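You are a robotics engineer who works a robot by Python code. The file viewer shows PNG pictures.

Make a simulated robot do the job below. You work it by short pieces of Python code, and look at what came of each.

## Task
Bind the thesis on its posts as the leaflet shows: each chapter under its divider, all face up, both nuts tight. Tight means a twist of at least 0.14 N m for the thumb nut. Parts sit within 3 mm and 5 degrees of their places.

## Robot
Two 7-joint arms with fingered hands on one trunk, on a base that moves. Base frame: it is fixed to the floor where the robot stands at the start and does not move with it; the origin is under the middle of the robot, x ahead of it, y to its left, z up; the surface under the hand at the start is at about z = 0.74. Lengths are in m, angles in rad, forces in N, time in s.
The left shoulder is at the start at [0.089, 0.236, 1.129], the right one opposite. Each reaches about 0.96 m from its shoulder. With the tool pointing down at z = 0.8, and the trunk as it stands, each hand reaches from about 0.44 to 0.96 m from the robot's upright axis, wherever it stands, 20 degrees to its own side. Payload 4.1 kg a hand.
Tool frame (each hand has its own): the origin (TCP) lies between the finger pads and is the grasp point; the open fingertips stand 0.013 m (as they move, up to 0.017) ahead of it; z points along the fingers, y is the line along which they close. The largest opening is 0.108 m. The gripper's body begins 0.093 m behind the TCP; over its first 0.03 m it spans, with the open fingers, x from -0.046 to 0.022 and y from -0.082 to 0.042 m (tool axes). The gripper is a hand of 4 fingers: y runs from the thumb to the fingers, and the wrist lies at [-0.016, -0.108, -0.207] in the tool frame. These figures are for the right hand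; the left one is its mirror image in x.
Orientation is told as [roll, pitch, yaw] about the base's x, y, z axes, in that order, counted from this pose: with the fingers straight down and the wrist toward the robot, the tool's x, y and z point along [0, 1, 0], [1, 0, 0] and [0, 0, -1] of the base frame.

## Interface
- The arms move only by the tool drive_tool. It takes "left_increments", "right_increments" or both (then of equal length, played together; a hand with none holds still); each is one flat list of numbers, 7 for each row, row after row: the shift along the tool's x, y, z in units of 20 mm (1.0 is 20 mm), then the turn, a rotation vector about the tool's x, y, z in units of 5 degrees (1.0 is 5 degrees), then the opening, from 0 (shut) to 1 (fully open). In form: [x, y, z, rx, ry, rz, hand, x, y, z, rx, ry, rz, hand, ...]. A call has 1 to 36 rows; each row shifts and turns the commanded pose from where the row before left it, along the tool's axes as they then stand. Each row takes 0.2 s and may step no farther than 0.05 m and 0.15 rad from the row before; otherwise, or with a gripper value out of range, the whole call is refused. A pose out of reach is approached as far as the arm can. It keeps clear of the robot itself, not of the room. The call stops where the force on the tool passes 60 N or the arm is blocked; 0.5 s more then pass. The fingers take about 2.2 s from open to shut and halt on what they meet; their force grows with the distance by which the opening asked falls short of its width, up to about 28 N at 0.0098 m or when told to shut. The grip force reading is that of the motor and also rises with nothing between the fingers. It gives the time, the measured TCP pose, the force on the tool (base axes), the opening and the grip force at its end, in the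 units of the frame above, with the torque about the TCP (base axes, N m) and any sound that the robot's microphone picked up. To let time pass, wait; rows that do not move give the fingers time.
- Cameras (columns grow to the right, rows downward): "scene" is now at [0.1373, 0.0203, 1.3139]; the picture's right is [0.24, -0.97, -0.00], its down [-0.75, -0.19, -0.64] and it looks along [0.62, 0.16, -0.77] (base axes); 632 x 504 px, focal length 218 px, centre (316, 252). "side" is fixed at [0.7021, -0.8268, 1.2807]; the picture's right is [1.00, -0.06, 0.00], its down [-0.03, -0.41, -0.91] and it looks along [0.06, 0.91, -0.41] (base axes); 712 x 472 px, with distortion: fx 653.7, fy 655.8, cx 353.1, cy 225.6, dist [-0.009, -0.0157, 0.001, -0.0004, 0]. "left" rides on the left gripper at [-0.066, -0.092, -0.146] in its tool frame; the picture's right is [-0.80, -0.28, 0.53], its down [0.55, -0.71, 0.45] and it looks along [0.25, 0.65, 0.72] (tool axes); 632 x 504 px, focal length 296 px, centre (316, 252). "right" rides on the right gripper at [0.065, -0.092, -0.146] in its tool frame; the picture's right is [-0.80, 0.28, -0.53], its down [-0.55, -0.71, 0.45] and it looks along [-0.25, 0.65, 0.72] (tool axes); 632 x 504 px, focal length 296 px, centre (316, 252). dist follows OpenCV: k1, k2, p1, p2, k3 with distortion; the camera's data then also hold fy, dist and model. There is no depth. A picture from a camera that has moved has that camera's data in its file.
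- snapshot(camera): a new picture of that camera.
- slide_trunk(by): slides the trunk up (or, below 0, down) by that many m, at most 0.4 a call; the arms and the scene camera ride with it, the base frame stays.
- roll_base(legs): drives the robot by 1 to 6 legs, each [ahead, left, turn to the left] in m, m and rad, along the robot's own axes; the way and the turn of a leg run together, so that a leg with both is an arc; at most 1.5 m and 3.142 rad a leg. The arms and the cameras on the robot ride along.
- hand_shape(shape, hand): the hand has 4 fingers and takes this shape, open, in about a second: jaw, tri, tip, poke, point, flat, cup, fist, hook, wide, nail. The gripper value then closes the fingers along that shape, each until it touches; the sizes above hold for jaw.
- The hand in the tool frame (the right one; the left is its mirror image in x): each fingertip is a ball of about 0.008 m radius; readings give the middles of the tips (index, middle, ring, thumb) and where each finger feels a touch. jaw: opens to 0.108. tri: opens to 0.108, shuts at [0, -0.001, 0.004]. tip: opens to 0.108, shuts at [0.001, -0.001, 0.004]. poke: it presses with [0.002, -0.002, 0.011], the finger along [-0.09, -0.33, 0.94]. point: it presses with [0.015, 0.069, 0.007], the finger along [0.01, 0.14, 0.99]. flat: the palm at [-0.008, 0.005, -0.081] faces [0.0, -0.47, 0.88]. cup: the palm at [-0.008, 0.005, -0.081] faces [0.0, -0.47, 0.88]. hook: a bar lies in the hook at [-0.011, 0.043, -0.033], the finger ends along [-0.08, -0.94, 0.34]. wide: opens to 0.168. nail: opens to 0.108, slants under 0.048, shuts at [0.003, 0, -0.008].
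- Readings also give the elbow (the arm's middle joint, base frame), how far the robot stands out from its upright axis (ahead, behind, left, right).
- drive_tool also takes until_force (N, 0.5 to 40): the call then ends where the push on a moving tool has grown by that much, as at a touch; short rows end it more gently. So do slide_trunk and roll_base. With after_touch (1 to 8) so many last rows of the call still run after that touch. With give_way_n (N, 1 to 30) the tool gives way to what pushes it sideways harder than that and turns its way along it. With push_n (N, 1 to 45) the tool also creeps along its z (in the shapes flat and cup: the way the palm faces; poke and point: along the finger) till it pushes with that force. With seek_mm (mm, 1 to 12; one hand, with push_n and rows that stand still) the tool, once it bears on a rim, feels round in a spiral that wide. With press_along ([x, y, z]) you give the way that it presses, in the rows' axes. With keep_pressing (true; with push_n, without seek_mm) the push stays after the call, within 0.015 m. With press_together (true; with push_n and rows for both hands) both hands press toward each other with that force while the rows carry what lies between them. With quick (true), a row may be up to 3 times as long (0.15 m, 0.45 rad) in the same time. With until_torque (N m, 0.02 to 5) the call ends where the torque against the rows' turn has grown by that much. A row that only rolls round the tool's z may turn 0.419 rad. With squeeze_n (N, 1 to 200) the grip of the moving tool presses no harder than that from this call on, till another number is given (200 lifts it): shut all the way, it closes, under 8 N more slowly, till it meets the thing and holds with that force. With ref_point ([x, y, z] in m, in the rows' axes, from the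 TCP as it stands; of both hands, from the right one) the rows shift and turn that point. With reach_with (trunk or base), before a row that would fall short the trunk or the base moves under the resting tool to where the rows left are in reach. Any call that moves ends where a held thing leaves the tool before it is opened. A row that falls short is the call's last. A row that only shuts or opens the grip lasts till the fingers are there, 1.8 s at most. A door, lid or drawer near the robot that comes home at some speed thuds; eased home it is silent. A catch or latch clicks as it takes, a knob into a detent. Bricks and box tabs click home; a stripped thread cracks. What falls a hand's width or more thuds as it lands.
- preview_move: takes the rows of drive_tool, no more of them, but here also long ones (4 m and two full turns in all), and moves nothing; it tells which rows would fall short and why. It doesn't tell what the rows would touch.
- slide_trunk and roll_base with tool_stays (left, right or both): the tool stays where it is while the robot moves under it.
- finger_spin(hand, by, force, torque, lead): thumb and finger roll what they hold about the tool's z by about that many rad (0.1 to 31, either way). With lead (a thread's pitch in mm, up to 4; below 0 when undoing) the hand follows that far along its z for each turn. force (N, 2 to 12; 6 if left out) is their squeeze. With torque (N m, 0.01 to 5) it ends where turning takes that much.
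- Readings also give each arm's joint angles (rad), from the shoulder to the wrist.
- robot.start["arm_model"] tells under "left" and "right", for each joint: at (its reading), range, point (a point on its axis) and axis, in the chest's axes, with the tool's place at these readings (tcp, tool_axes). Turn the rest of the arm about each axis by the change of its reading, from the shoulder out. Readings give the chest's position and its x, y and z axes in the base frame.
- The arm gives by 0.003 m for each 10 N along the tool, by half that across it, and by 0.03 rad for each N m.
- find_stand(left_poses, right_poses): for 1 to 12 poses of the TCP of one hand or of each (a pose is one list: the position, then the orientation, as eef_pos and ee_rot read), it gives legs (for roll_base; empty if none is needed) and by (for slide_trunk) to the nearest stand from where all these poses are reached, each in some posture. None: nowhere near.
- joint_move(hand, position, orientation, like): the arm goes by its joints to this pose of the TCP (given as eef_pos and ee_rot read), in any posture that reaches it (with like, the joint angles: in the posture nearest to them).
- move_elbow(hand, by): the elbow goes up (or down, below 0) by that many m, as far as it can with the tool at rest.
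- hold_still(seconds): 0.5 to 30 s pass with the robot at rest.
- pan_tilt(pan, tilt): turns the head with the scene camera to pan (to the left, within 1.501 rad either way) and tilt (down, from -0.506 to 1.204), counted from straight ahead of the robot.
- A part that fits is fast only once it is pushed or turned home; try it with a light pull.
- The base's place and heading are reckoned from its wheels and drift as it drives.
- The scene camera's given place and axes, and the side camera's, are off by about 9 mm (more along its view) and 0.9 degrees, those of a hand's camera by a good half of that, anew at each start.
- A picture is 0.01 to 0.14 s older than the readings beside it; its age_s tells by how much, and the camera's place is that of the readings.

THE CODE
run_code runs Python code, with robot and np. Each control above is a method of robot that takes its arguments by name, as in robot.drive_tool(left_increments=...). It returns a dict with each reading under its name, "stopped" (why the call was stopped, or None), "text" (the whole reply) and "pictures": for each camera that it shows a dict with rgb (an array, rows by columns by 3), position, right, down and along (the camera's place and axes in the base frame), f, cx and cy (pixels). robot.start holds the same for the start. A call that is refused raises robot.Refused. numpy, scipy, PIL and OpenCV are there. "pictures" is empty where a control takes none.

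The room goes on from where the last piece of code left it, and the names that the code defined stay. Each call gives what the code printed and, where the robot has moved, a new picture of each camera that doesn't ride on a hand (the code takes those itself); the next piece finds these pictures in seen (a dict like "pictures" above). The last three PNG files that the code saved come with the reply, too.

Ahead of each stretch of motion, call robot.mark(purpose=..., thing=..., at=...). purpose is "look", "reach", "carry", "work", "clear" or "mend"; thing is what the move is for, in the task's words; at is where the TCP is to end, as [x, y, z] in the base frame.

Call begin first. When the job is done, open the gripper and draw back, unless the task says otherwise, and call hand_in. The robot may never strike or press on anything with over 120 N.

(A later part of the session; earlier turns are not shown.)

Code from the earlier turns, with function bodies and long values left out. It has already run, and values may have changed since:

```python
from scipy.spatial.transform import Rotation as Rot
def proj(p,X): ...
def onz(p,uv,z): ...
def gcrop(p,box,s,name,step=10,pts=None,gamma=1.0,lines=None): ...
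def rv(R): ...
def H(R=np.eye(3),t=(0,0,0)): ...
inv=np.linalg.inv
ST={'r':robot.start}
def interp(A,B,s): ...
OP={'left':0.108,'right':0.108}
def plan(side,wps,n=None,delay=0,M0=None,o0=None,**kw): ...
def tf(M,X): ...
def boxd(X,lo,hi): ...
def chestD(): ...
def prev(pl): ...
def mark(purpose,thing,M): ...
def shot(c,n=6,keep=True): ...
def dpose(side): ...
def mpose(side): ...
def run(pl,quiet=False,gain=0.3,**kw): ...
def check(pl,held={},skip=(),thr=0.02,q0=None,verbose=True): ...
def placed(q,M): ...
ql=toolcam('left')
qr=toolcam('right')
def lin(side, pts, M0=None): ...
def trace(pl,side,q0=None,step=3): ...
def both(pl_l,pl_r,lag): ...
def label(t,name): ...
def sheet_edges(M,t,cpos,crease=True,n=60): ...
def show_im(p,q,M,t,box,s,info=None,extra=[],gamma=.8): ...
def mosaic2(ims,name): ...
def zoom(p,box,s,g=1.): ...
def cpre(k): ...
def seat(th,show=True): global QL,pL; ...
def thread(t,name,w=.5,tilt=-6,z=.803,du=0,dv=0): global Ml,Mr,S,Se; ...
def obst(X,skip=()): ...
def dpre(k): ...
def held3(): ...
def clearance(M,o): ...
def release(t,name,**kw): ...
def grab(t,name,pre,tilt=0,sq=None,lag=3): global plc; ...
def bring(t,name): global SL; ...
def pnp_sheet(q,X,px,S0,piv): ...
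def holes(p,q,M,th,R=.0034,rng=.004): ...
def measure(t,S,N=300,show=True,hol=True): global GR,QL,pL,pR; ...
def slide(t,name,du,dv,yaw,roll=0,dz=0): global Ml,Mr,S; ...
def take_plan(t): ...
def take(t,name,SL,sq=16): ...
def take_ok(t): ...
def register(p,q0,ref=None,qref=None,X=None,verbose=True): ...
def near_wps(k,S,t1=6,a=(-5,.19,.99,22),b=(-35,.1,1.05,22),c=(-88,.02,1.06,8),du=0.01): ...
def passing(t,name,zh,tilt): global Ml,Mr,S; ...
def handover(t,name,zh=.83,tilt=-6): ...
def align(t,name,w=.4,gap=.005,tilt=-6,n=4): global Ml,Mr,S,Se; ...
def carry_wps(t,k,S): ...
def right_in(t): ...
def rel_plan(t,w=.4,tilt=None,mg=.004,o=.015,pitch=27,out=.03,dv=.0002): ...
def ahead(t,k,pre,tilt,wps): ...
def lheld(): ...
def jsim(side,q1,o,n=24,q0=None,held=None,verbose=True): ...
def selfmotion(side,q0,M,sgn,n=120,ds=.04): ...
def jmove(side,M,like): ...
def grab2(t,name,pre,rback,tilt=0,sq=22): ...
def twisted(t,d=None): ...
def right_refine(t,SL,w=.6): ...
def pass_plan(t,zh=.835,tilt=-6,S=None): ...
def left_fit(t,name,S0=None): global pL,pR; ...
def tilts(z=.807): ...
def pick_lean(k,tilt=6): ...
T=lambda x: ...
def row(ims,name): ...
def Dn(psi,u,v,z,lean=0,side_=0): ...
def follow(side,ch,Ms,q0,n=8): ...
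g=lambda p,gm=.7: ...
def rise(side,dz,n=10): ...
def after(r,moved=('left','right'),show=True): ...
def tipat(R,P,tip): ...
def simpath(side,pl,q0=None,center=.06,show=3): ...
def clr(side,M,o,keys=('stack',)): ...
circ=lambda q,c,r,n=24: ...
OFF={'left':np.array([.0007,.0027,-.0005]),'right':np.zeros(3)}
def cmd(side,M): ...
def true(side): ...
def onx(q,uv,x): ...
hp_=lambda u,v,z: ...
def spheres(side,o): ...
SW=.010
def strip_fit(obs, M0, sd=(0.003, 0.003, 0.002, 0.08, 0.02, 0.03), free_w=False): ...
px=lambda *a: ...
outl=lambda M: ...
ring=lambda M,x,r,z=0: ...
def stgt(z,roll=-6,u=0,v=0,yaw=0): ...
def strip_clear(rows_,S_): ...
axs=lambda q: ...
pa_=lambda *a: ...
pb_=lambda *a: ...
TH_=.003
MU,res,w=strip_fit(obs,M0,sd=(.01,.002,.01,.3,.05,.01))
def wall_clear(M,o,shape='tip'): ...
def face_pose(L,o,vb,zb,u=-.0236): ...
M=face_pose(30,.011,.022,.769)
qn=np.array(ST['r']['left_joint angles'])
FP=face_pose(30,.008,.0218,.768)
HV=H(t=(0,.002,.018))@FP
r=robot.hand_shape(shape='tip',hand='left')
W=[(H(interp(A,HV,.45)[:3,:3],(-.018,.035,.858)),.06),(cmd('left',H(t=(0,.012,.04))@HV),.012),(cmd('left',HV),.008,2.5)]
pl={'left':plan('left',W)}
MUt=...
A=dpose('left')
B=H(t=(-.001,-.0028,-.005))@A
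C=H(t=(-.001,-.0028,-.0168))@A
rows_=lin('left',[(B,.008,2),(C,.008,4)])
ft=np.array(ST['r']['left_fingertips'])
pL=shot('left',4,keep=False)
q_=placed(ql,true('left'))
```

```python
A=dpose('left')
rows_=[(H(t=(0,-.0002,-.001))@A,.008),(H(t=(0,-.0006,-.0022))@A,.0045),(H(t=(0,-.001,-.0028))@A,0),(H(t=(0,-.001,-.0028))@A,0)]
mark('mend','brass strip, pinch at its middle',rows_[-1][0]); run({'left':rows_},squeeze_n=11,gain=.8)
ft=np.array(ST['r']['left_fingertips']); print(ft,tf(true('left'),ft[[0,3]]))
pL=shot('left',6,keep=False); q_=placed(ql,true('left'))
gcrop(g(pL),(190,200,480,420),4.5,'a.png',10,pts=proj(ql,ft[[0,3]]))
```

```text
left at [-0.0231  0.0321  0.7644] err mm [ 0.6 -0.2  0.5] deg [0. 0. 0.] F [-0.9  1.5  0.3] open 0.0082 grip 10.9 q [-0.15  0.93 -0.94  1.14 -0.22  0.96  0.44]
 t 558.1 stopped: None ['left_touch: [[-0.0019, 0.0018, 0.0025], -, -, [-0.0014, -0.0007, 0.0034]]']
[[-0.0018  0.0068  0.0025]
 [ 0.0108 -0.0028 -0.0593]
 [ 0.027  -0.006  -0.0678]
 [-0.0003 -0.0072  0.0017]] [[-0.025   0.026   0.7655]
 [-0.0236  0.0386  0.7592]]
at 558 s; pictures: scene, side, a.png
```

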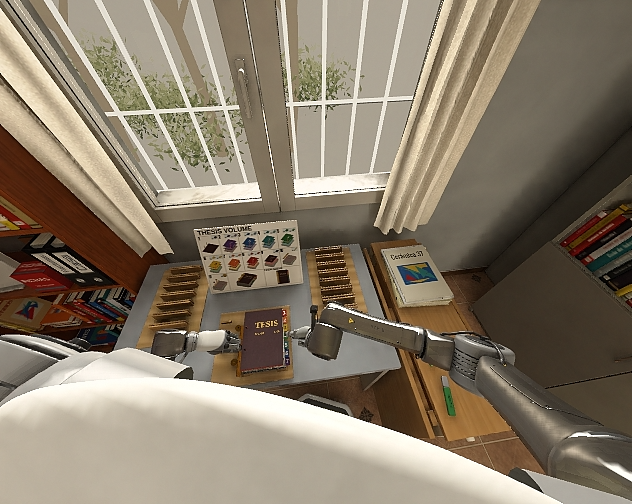

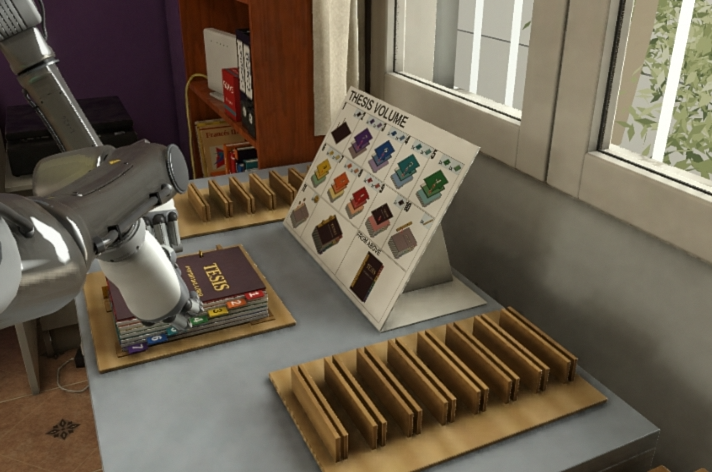

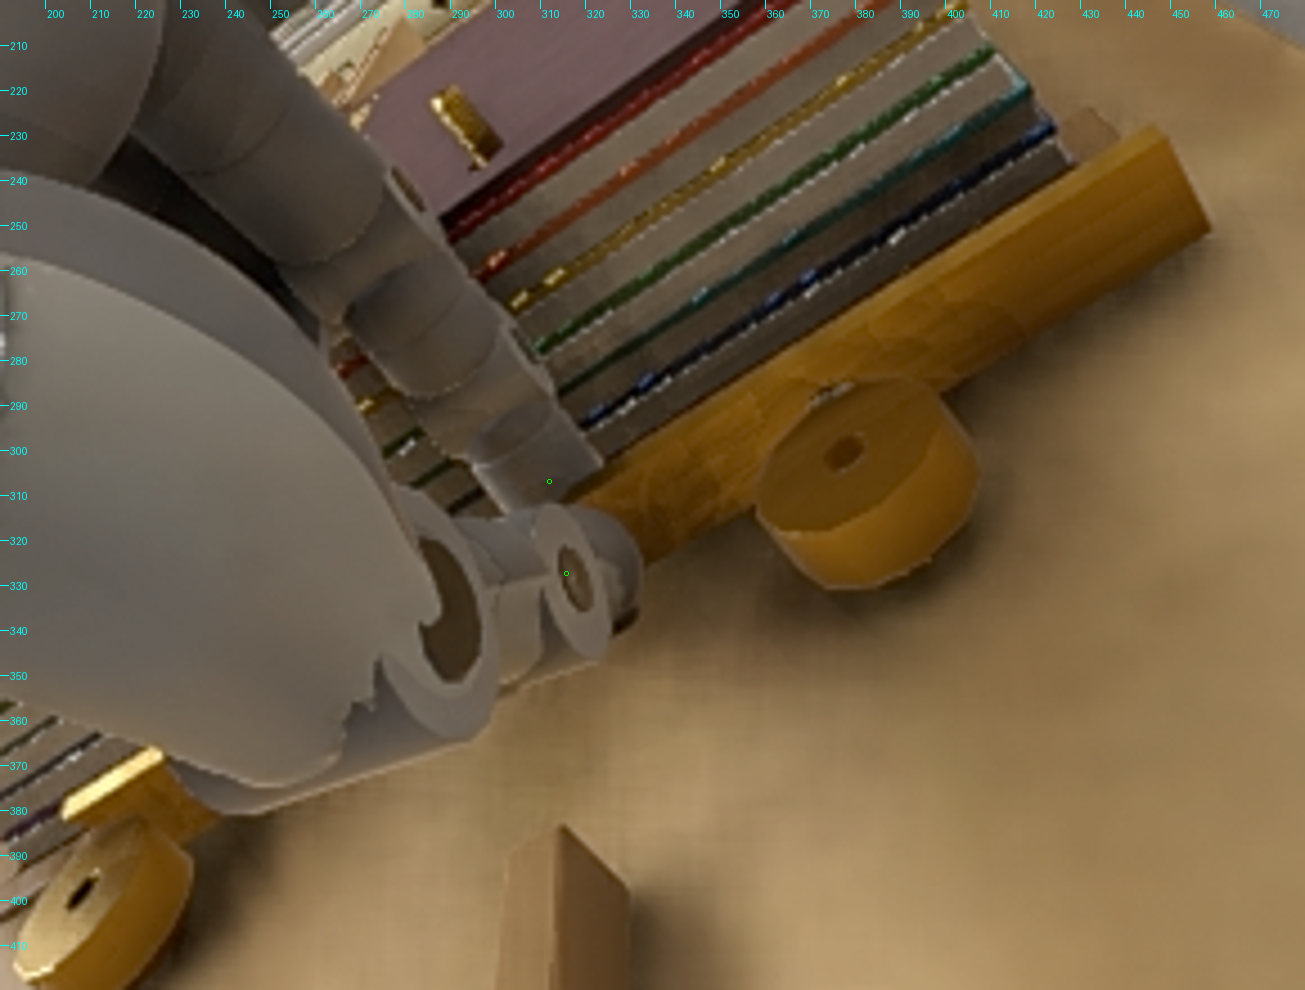

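```python
pc_=lambda *a:np.array(a)/4.5+[190,200]
obs=[(ql,'p',(-.09,SW,0),pc_(1155,124)),(ql,'p',(-.09,SW,-TH_),pc_(1168,139)),(ql,'p',(-.09,-SW,-TH_),pc_(1211,230)),(ql,'p',(.09,SW,0),pc_(62,803)),(ql,'p',(.09,SW,-TH_),pc_(66,821)),
     (ql,'l',[(-.09,SW,0),(.09,SW,0)],pc_(605,463)),(ql,'l',[(-.09,-SW,-TH_),(.09,-SW,-TH_)],pc_(648,570)),(ql,'l',[(-.09,-SW,-TH_),(.09,-SW,-TH_)],pc_(190,843))]
F0=H(np.array([[1,0,0],[0,0,1],[0,-1,0.]]),(0,.0018,.009))   # strip x=tool x, strip y=-tool z, strip z=tool y
SF,res,w=strip_fit(obs,F0,sd=(.005,.004,.001,.2,.05,.1)); print(SF[:3,3].round(4),np.degrees(rv((inv(F0)@SF)[:3,:3])).round(1),res)
print('pads in strip frame',tf(inv(SF),np.array([x for x in ST['r']['left_touch'] if x is not None])).round(4),tf(inv(SF),ft[[0,3]]).round(4))
print(tf(true('left')@SF,[(x,y,z) for x in (-.09,.09) for y,z in ((SW,-TH_),(-SW,0),(-SW,-TH_))]))
print('nuts',onz(q_,pc_(843,452),.7614),onz(q_,pc_(82,892),.7614))
```

```text
[-0.0013  0.0015  0.0104] [8.1 0.7 1.5] [-0.1 -0.2  0.1 -0.3 -0.   0.6  0.8 -0.1 -0.4  0.2  0.6 -0.3 -0.2]
pads in strip frame [[-0.0004  0.0079 -0.0008]
 [ 0.0001  0.0066 -0.0032]] [[-0.0004  0.0086  0.0041]
 [ 0.0013  0.0074 -0.0098]]
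[[-0.1147  0.0305  0.7626]
 [-0.1141  0.0203  0.7451]
 [-0.1142  0.0231  0.744 ]
 [ 0.0651  0.0359  0.7657]
 [ 0.0658  0.0257  0.7483]
 [ 0.0657  0.0285  0.7472]]
nuts [-0.0651  0.0508  0.7614] [0.0595 0.0479 0.7614]
at 558 s; pictures: none, as the robot has not moved
```

```python
A=dpose('left'); B=H(t=(.0003,-.0004,-.0033))@A
rows_=[(A,.0095),(A,.0095),(interp(A,B,.6),.0095),(B,.006),(B,0),(B,0)]
mark('mend','brass strip, deeper pinch',B); run({'left':rows_},squeeze_n=11,gain=.8)
ft=np.array(ST['r']['left_fingertips']); print(ft,tf(true('left'),ft[[0,3]]))
pL=shot('left',6,keep=False); q_=placed(ql,true('left'))
gcrop(g(pL),(190,200,480,420),4.5,'a.png',10,pts=proj(ql,ft[[0,3]]),lines=[proj(ql,outl(SF@H(t=(0,0,-TH_))))])
```

```text
left at [-0.0225  0.0322  0.7636] err mm [0.5 0.4 2.6] deg [0. 0. 0.] F [0.9 0.5 2.2] open 0.0077 grip 10.9 q [-0.15  0.92 -0.94  1.13 -0.22  0.97  0.44]
 t 559.9 stopped: None ['left_mean force: [-0.17, 1.26, 1.83]', 'left_touch: [[-0.0025, 0.0031, 0.0024], -, -, [-0.002, -0.0003, 0.0027]]', 'right_mean force: [0.05, 0.11, 0.27]']
[[-0.0016  0.0078  0.0037]
 [ 0.009  -0.0039 -0.0607]
 [ 0.0275 -0.0055 -0.0691]
 [-0.0018 -0.006   0.0021]] [[-0.0241  0.0245  0.7638]
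 [-0.0244  0.0373  0.7583]]
at 560 s; pictures: scene, side, a.png
```

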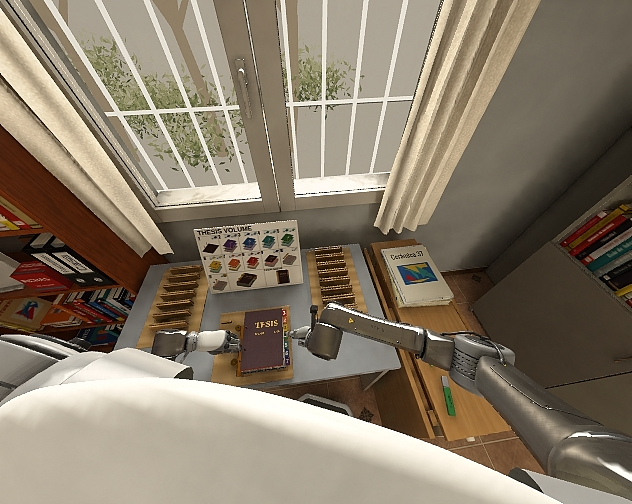

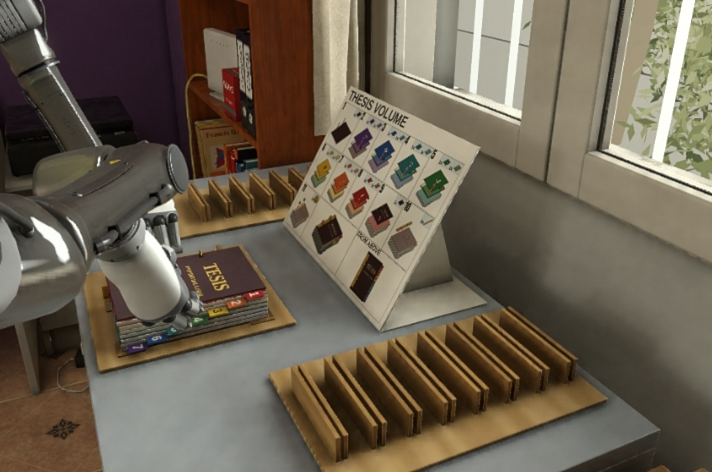

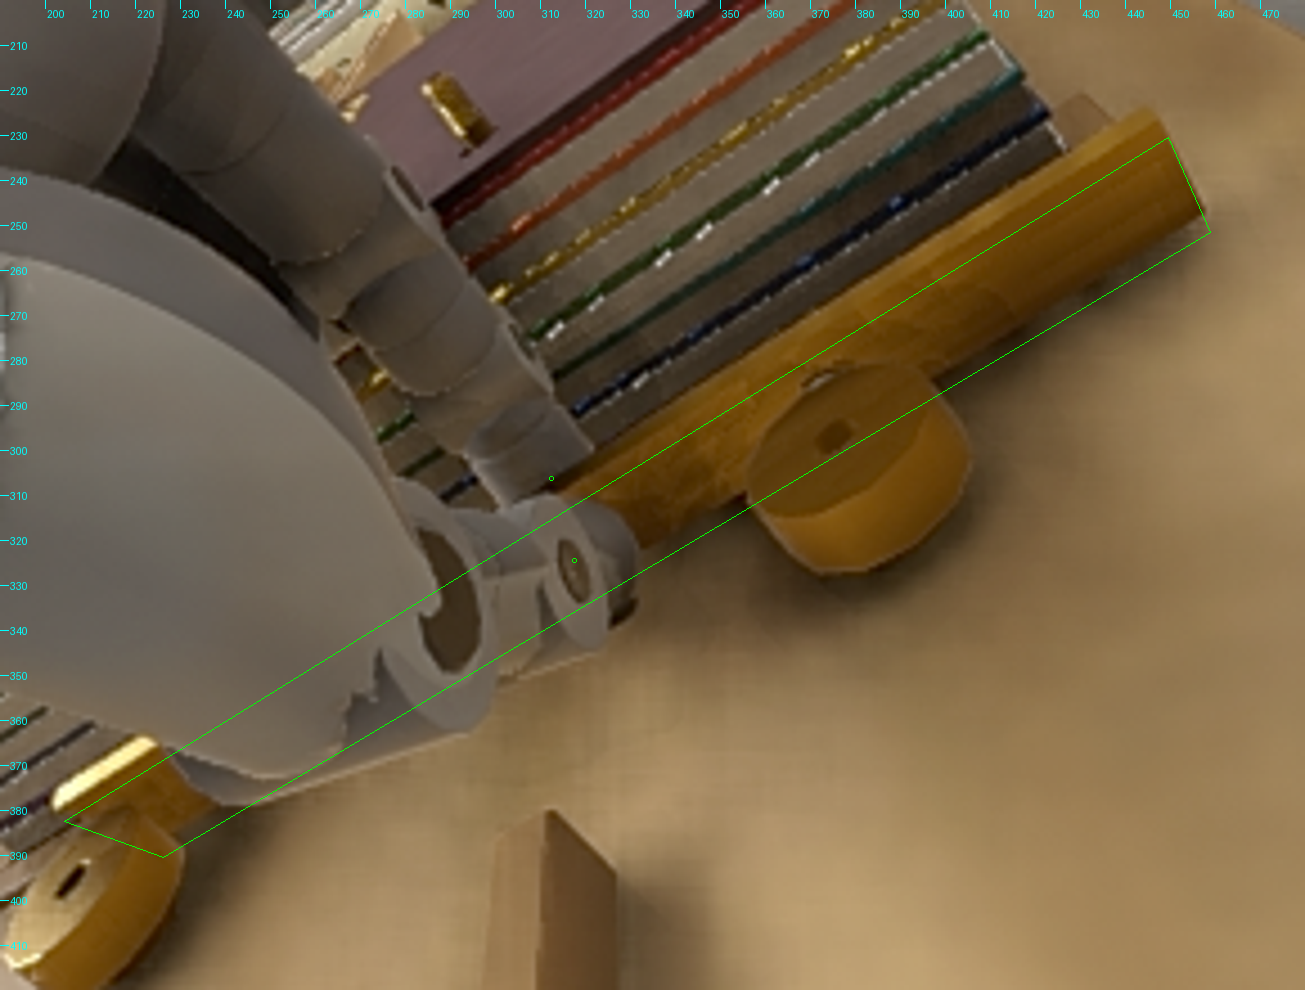

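```python
OFF['left']=np.array([0,.001,.0005])
SF2=H(t=(0,.0005,-.0026))@SF; A=dpose('left')
EDGE=tf(SF2,[(0,-SW,-TH_/2)])[0]; print(EDGE,tf(true('left'),[EDGE]))
Rd=Dn(-91.2,0,0,0,-22,0)[:3,:3]
SD=cmd('left',tipat(Rd,(0,-.042,.804+.007),EDGE))
W=[(H(t=(0,.003,.02))@A,0,2),(H(t=(.004,.004,.072))@A,0),(cmd('left',tipat(interp(A,SD,.6)[:3,:3],(-.008,-.012,.829),EDGE)),0),(H(t=(0,0,.014))@SD,0),(SD,0,2.5)]
pl={'left':plan('left',W,step=.03)}; check(pl,thr=.02)
SPT=np.array([(x,y,z) for x in np.linspace(-.09,.09,37) for y in (-.01,0,.01) for z in (0,-.003)])
print(strip_clear(pl['left'],SF2)); print(Rot.from_matrix((SD@SF2)[:3,:3]).as_euler('xyz',degrees=True))
if 'every row is in reach' in prev(pl):
    mark('mend','brass strip, to be laid flat on the cover',SD); run(pl,gain=.8)
    ft=np.array(ST['r']['left_fingertips']); print(ft)
    pL=shot('left',6,keep=True); q_=placed(ql,true('left'))
    gcrop(g(pL),(190,200,480,420),4.5,'a.png',10,pts=proj(ql,ft[[0,3]]),lines=[proj(ql,outl(SF2@H(t=(0,0,-TH_))))])
    pR=shot('right',4,keep=False); qR=placed(qr,mpose('right')); gcrop(g(pR),(110,330,350,504),5,'b.png',10,lines=[proj(qR,outl(true('left')@SF2))])
```

```text
[-0.001  -0.0009  0.0175] [[-0.0235  0.0252  0.7479]]
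 rows 9 near: {'left desk': (9, 0), 'left board': (3, 0), 'left stack': (2, 0), 'left post-1': (12, 0)} [('left', 'margin 0.94 err 0.0000')]
{'desk': (8, 0), 'board': (2, 0), 'stack': (5, 8), 'post-1': (9, 4), 'post1': (11, 4)}
[76.1037 -1.2167 -0.0508]
 preview: ['every row is in reach']
   left at [ 0.0008 -0.0366  0.8257] err mm [-0.3  0.7 -1.4] deg [-0.23 -0.21  0.4 ] F [-0.4 -0.  -0.4] open 0.007 grip 11.4 q [-0.08  1.08 -0.98  1.55 -0.35  0.56  0.7 ]
 t 562.2 stopped: None ['left_touch: [[-0.0021, 0.0032, 0.0026], -, -, [-0.0016, 0.0, 0.0031]]']
[[-0.0016  0.0078  0.0037]
 [ 0.0083 -0.0028 -0.0629]
 [ 0.0268 -0.0044 -0.071 ]
 [-0.0013 -0.0063  0.0023]]
at 562 s; pictures: scene, side, a.png, b.png
```

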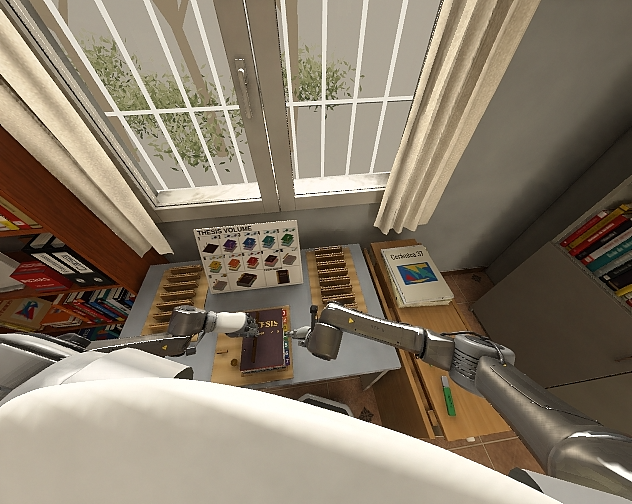

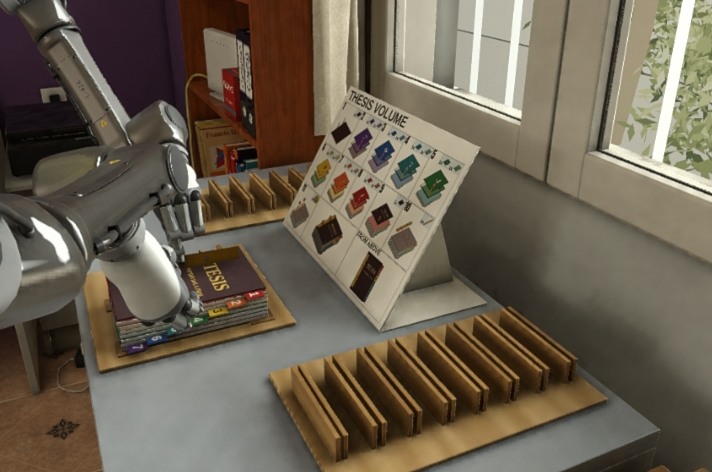

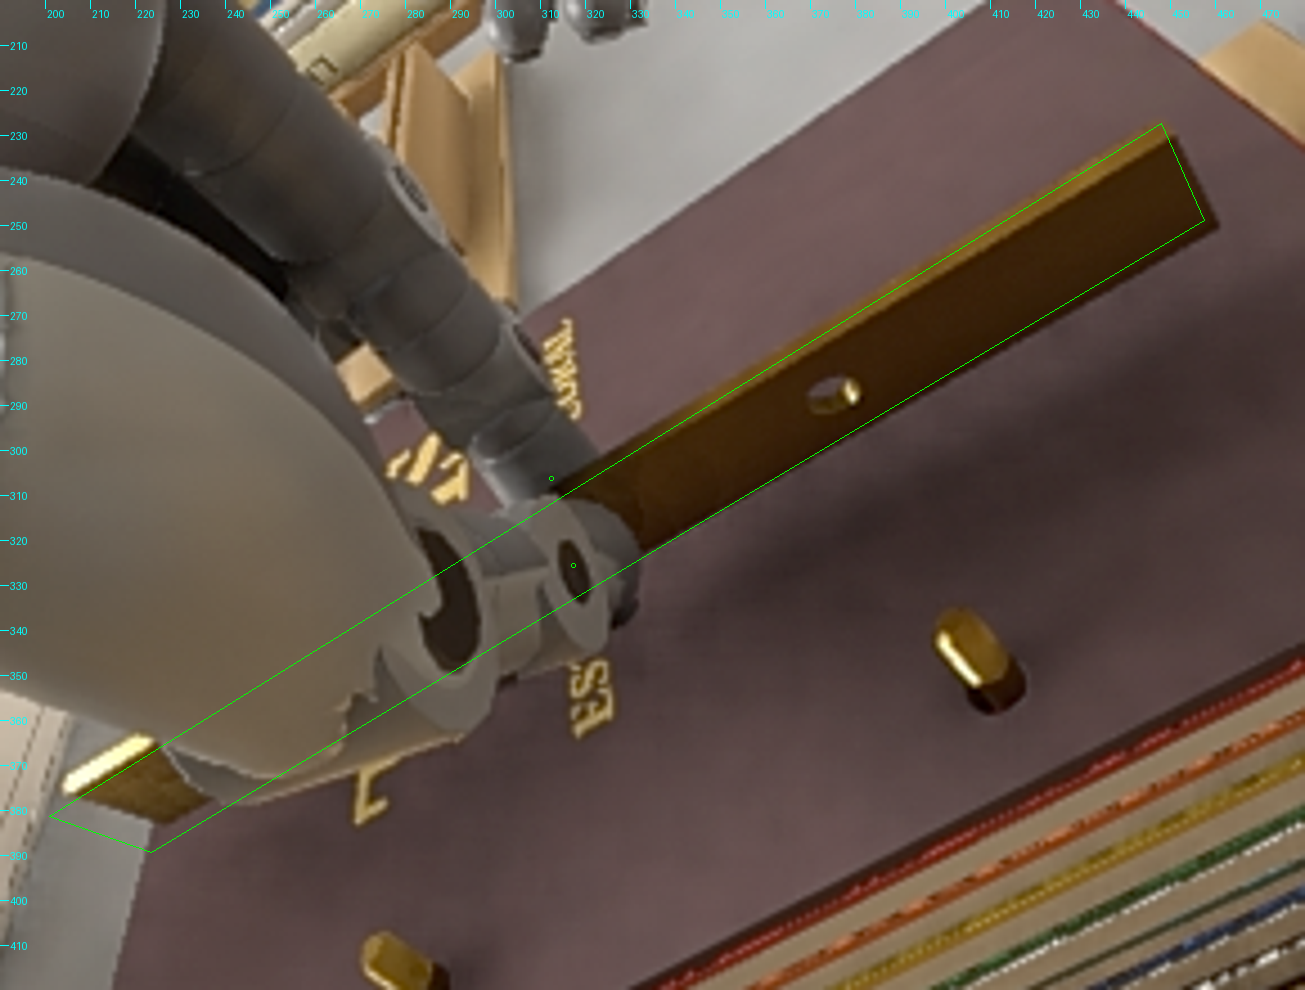

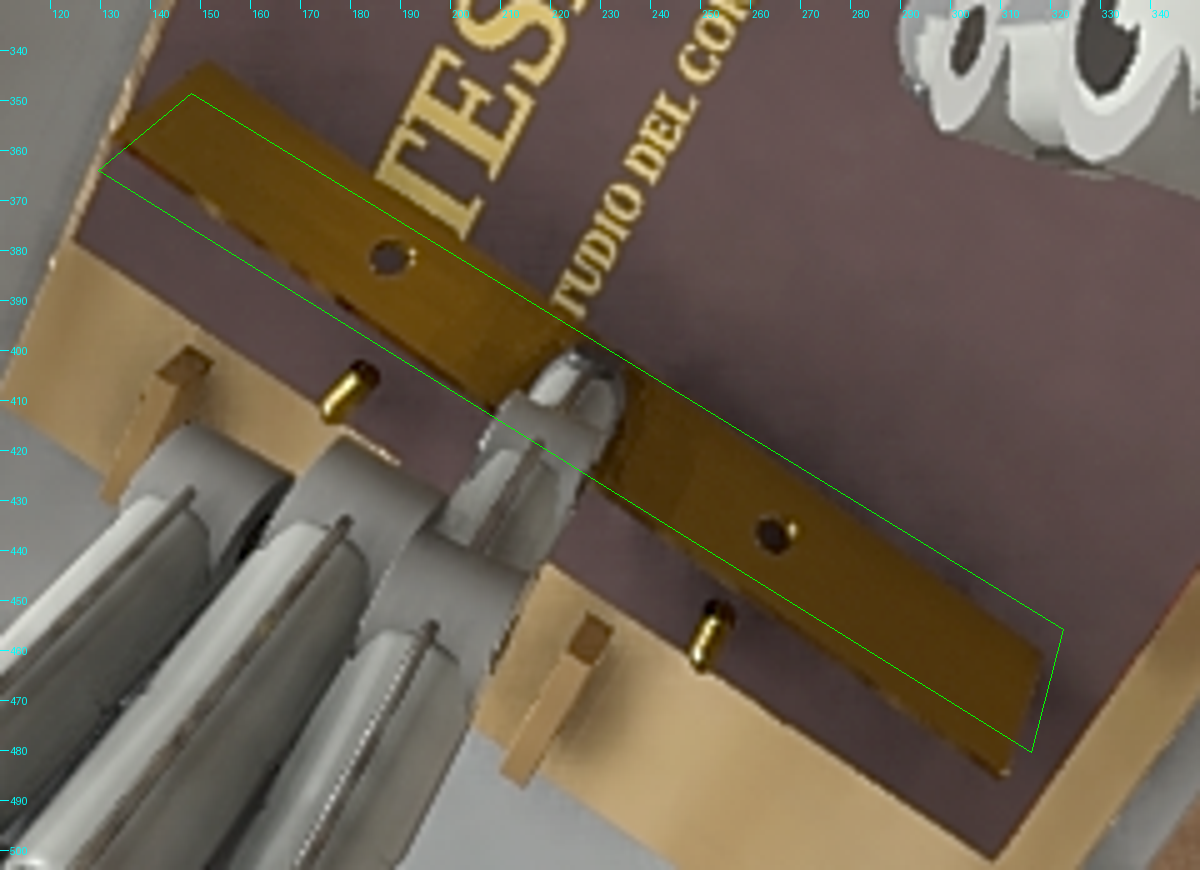

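```python
A=dpose('left'); B=H(t=(0,0,-.0085))@A
mark('mend','brass strip, laid flat on the cover',B); run({'left':lin('left',[(B,0,4)])},until_force=2.5)
A=dpose('left')
rows_=[(H(t=(0,.001,.0005))@A,.012),(H(t=(0,.004,.001))@A,.014),(H(t=(0,.009,.0015))@A,.017),(H(t=(0,.014,.003))@A,.02),(H(t=(0,.018,.008))@A,.024)]
Up=cmd('left',Dn(-90,0,-.028,.836,-4))
rows_+=plan('left',[(H(t=(0,.017,.02))@A,.03),(Up,.04)],M0=rows_[-1][0],o0=.024)
check({'left':rows_},thr=.02)
mark('clear','brass strip',Up); run({'left':rows_},gain=.8)
pL=shot('left',6,keep=True); q_=placed(ql,true('left')); gcrop(g(pL),(190,200,500,430),4.2,'a.png',10)
pR=shot('right',6,keep=True); gcrop(g(pR),(110,330,350,504),5,'b.png',10)
```

```text
left at [ 0.0001 -0.0366  0.8187] err mm [-0.8  0.1  1.2] deg [-0.05 -0.04 -0.04] F [-0.1 -0.9  0.1] open 0.0067 grip 10.9 q [-0.08  1.06 -0.98  1.52 -0.35  0.58  0.68]
 t 563.8 stopped: stopped in row 4 (left hand): the force on the tool changed by as much as was asked; the commanded pose now lies on the row's line, as far along as the tool got ['left_touch: [[-0.0023, 0.0029, 0.0032], -, -, [-0.0013, -0.0006, 0.0028]]', "stopped in row 4 (left hand): the force on the tool changed by as much as was asked; the commanded pose now lies on the row's line, as far along as the tool got"]
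 rows 11 near: {'left stack': (-3, 0)} [('left', 'margin 0.77 err 0.0000')]
   left at [ 0.0009 -0.0293  0.8357] err mm [ 0.9 -0.3  0.2] deg [0.1  0.06 0.02] F [ 0.6 -0.2  0.3] open 0.0383 grip 0.0 q [ 0.21  1.25 -1.36  1.76 -0.55  0.16  1.07]
 t 566.4 stopped: None []
at 566 s; pictures: scene, side, a.png, b.png
```

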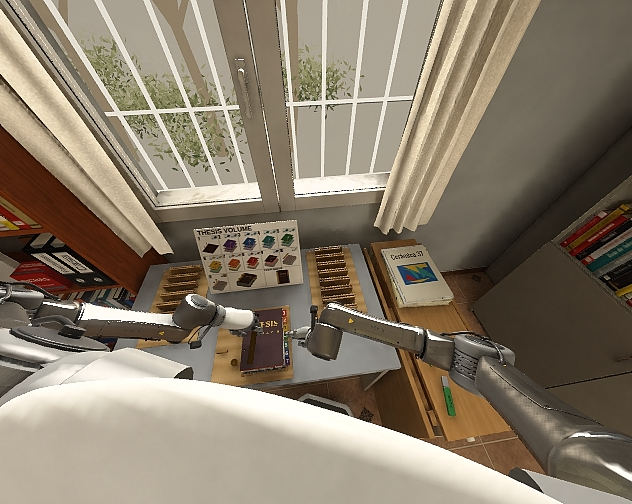

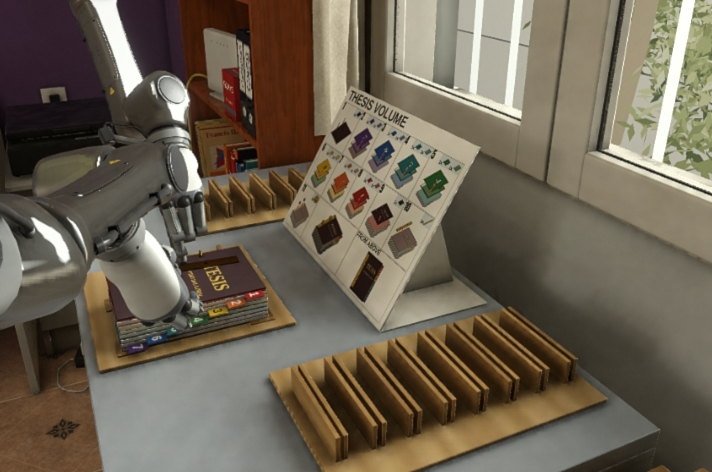

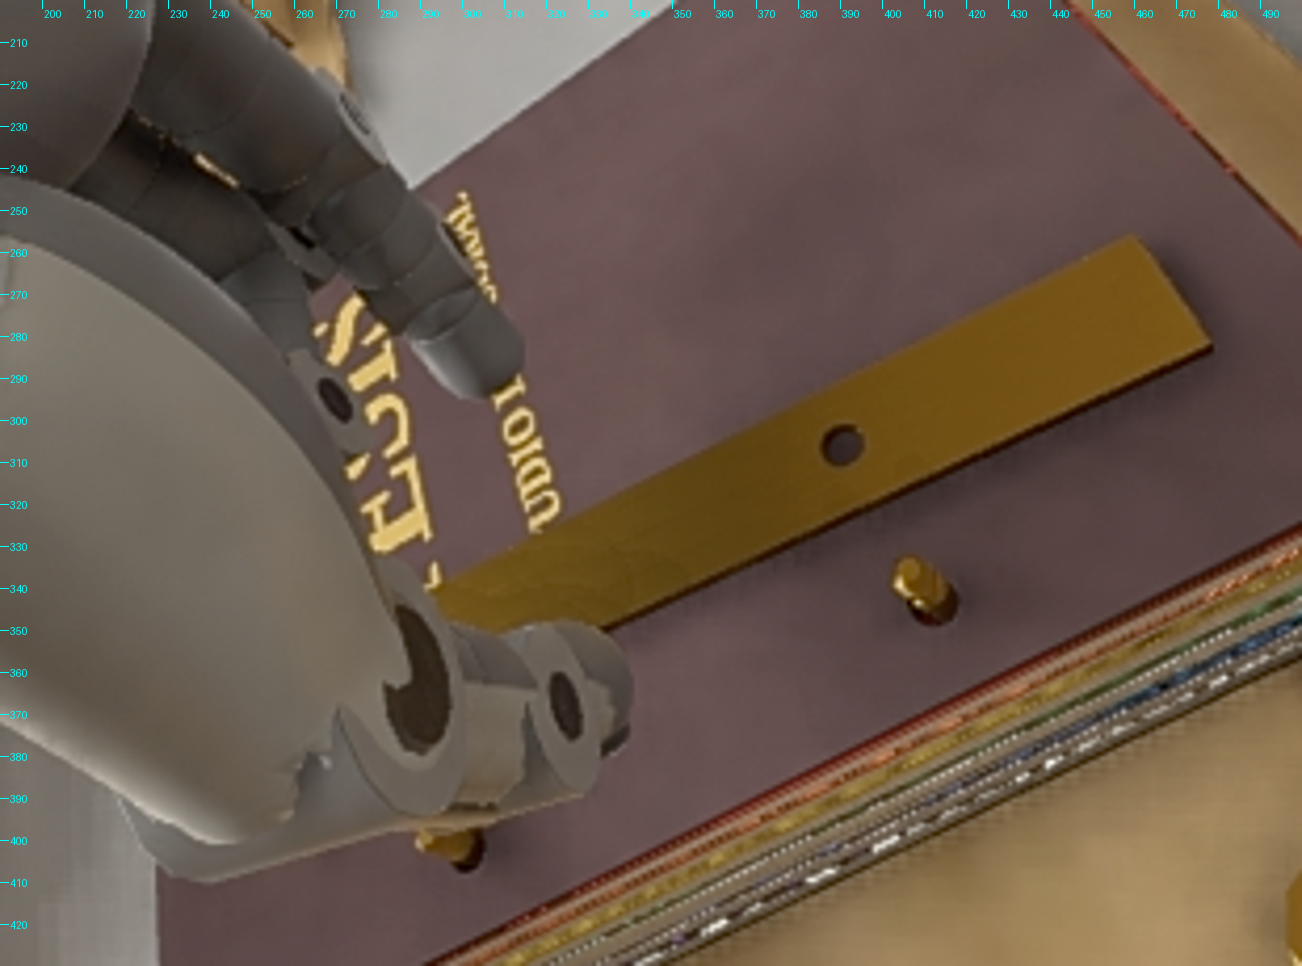

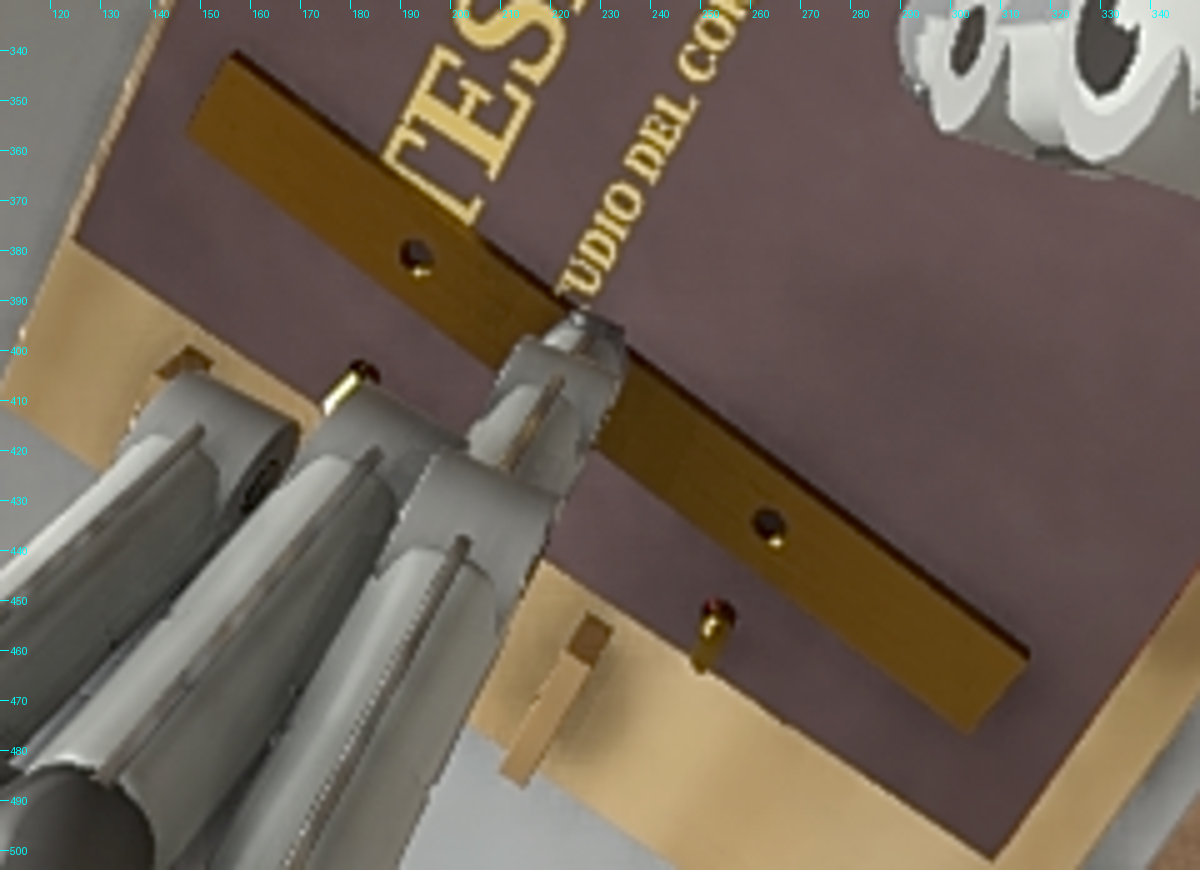

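```python
pl_=lambda *a:np.array(a)/4.2+[190,200]; pr_=lambda *a:np.array(a)/5+[110,330]
E1=[(-.09,-SW,0),(.09,-SW,0)]; E2=[(-.09,SW,0),(.09,SW,0)]
obsL=[(q_,'p',(-.09,-SW,0),pl_(1133,235)),(q_,'p',(-.09,SW,0),pl_(1213,341)),(q_,'p',(-.04,0,0),pl_(842,444)),(q_,'l',E1,pl_(440,585)),(q_,'l',E2,pl_(610,622))]
ML,res,w=strip_fit(obsL,stgt(.807,0,0,-.028),sd=(.01,.01,.003,.003,.003,.1)); print('left',ML[:3,3],Rot.from_matrix(ML[:3,:3]).as_euler('xyz',degrees=True).round(2),res)
obsR=[(qR,'p',(.09,-SW,0),pr_(232,58)),(qR,'p',(.09,SW,0),pr_(186,131)),(qR,'p',(-.09,-SW,0),pr_(1030,662)),(qR,'p',(-.09,SW,0),pr_(971,736)),(qR,'p',(.04,0,0),pr_(415,257)),(qR,'p',(-.04,0,0),pr_(768,526))]
MR,res,w=strip_fit(obsR,stgt(.807,0,0,-.028),sd=(.01,.01,.003,.003,.003,.1)); print('right',MR[:3,3],Rot.from_matrix(MR[:3,:3]).as_euler('xyz',degrees=True).round(2),res)
for z in (.814,.8155,.817): print(z,'left tips',onz(q_,pl_(907,570),z).round(4),onz(q_,pl_(428,843),z).round(4),'right tip',onz(qR,pr_(702,664),z).round(4))
for z in (.803,.804,.805): print(z,'left holes',onz(q_,pl_(935,602),z).round(4),onz(q_,pl_(465,848),z).round(4),'right holes',onz(qR,pr_(717,615),z).round(4),onz(qR,pr_(363,375),z).round(4),'corners',onz(qR,pr_(74,238),z).round(4),onz(qR,pr_(993,861),z).round(4))
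```

```text
left [ 0.     -0.028   0.8063] [ 0.02 -0.02 -4.81] [ 0.1 -0.9 -0.5  0.2  0.2  0.2 -0.4  0.4]
right [ 0.0012 -0.0289  0.8048] [-0.    0.04 -5.05] [-0.4 -0.5 -0.1  0.8 -0.1  0.1 -0.3 -0.   0.8 -0.   0.5 -0.2]
0.814 left tips [-0.0409  0.0001  0.814 ] [0.0398 0.0014 0.814 ] right tip [-0.04  -0.002  0.814]
0.8155 left tips [-0.0412  0.0008  0.8155] [0.0387 0.002  0.8155] right tip [-0.0399 -0.0037  0.8155]
0.817 left tips [-0.0414  0.0015  0.817 ] [0.0377 0.0027 0.817 ] right tip [-0.0398 -0.0054  0.817 ]
0.803 left holes [-0.0404  0.001   0.803 ] [ 0.0408 -0.      0.803 ] right holes [-0.0386 -0.0006  0.803 ] [ 0.0413 -0.0017  0.803 ] corners [0.1053 0.0091 0.803 ] [-0.1036  0.011   0.803 ]
0.804 left holes [-0.0406  0.0014  0.804 ] [0.0401 0.0004 0.804 ] right holes [-0.0385 -0.0017  0.804 ] [ 0.041  -0.0028  0.804 ] corners [0.1047 0.008  0.804 ] [-0.1033  0.0098  0.804 ]
0.805 left holes [-0.0407  0.0018  0.805 ] [0.0395 0.0008 0.805 ] right holes [-0.0385 -0.0028  0.805 ] [ 0.0407 -0.0038  0.805 ] corners [0.1042 0.0068 0.805 ] [-0.1029  0.0087  0.805 ]
at 566 s; pictures: none, as the robot has not moved
```

```python
PN=Dn(-94.9,0,-.028,.804)@H(t=(.0015,.0008,0))
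mark('reach','brass strip',PN)
r=robot.hand_shape(shape='nail',hand='left'); after(r,(),show=False); OP['left']=.108
HV=H(t=(0,0,.010))@PN
pl={'left':plan('left',[(cmd('left',H(t=(0,0,.022))@PN),.036),(cmd('left',HV),.027,2)])+[(cmd('left',HV),.027)]}; check(pl,thr=.02)
run(pl,gain=.7)
ft=np.array(ST['r']['left_fingertips']); print(ft,tf(true('left'),ft[[0,3]]))
pL=shot('left',6,keep=True); q_=placed(ql,true('left')); gcrop(g(pL),(190,200,500,430),4.2,'a.png',10,lines=[proj(q_,outl(ML)),proj(q_,ring(ML,-.04,.0034))],pts=proj(ql,ft[[0,3]]))
```

```text
rows 12 near: {'left stack': (8, 11)} [('left', 'margin 0.76 err 0.0000')]
   left at [ 0.0013 -0.0307  0.8146] err mm [-0.1 -0.8  1.1] deg [-0.01 -0.17 -0.06] F [-0.3 -0.4 -1.4] open 0.0262 grip 0.1 q [ 0.35  1.22 -1.52  1.7  -0.6   0.15  1.11]
 t 570.4 stopped: None []
[[-0.0022  0.021  -0.0088]
 [ 0.0097 -0.0048 -0.0513]
 [ 0.0268 -0.0077 -0.0601]
 [ 0.0003 -0.0211 -0.0098]] [[-0.0026 -0.0502  0.8236]
 [ 0.0035 -0.0085  0.8246]]
at 570 s; pictures: scene, side, a.png
```

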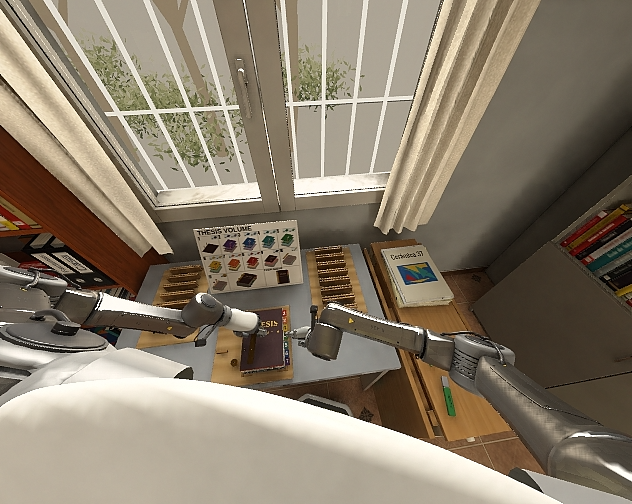

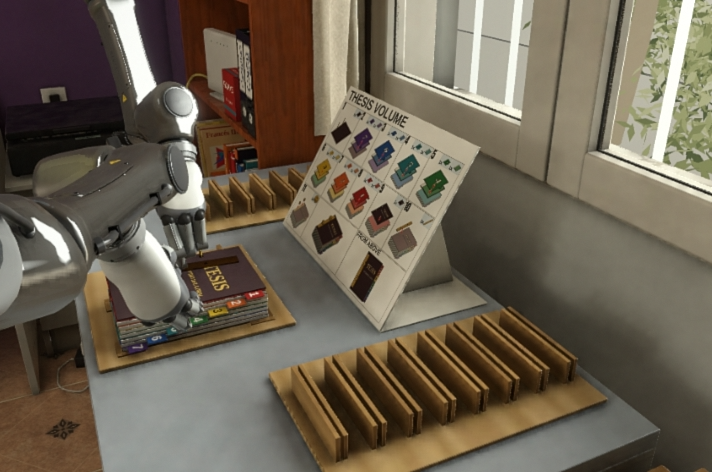

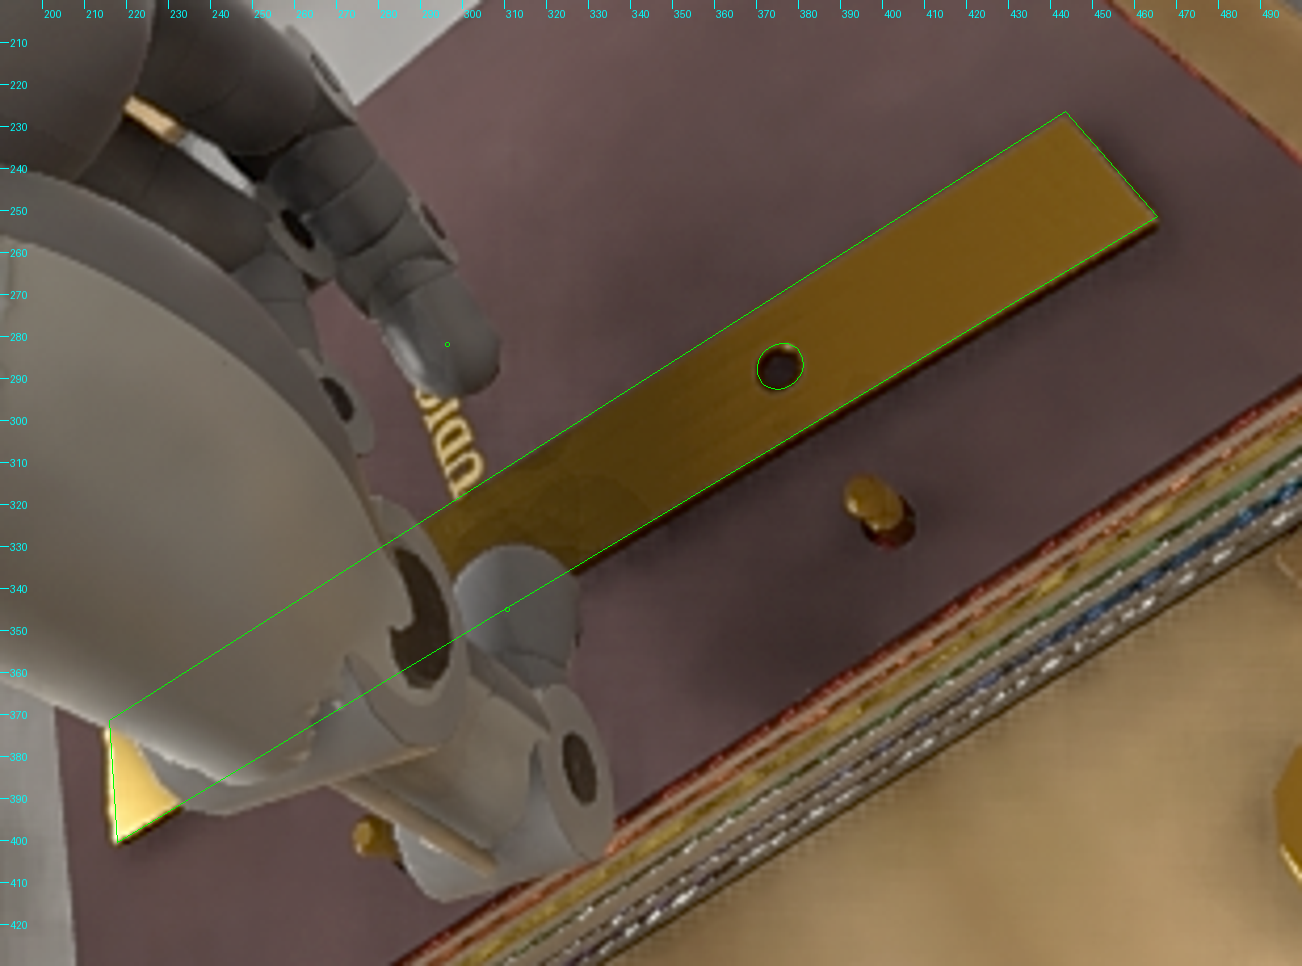

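```python
A=dpose('left'); B=H(t=(-.0002,.001,-.007))@A; C=H(t=(-.0002,.001,-.0135))@A
mark('reach','brass strip',C); run({'left':lin('left',[(B,.027,2),(C,.027,5)])},until_force=3)
A=dpose('left'); B=H(t=(0,0,-.0007))@A
run({'left':[(B,.027),(B,0),(B,0),(B,0)]},push_n=3,squeeze_n=5)
ft=np.array(ST['r']['left_fingertips']); print(ft)
pL=shot('left',6,keep=True); q_=placed(ql,true('left')); gcrop(g(pL),(190,200,500,430),4.2,'a.png',10,lines=[proj(q_,outl(ML)),proj(q_,ring(ML,-.04,.0034))],pts=proj(ql,ft[[0,3]]))
pR=shot('right',6,keep=False); gcrop(g(pR),(130,330,330,490),6,'b.png',10,lines=[proj(qR,outl(MR))])
```

```text
left at [ 0.0016 -0.0295  0.8038] err mm [ 0.4 -0.   3. ] deg [-0.11  0.07 -0.02] F [0.3 0.4 2.7] open 0.0263 grip 0.0 q [ 0.33  1.19 -1.5   1.67 -0.59  0.16  1.09]
 t 572.4 stopped: stopped in row 7 (left hand): the force on the tool changed by as much as was asked; the commanded pose now lies on the row's line, as far along as the tool got ['left_touch: [[-0.0049, 0.019, 0.0007], -, -, -]', "stopped in row 7 (left hand): the force on the tool changed by as much as was asked; the commanded pose now lies on the row's line, as far along as the tool got"]
   left at [ 0.0012 -0.0295  0.8036] err mm [-0.4 -0.   0.5] deg [-0.01 -0.11  0.  ] F [0.2 0.3 3.1] open 0.012 grip 4.7 q [ 0.33  1.19 -1.5   1.67 -0.59  0.16  1.09]
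 t 574.5 stopped: None ['left_mean force: [-0.14, -0.6, 2.82]', 'left_touch: [[-0.0009, 0.0106, -0.0011], -, -, [0.0034, -0.0086, -0.0004]]', 'right_mean force: [0.35, -0.21, -0.05]']
[[-0.0028  0.0149 -0.0072]
 [ 0.01   -0.0037 -0.0595]
 [ 0.0275 -0.0063 -0.0683]
 [-0.0008 -0.0148 -0.0085]]
at 575 s; pictures: scene, side, a.png, b.png
```

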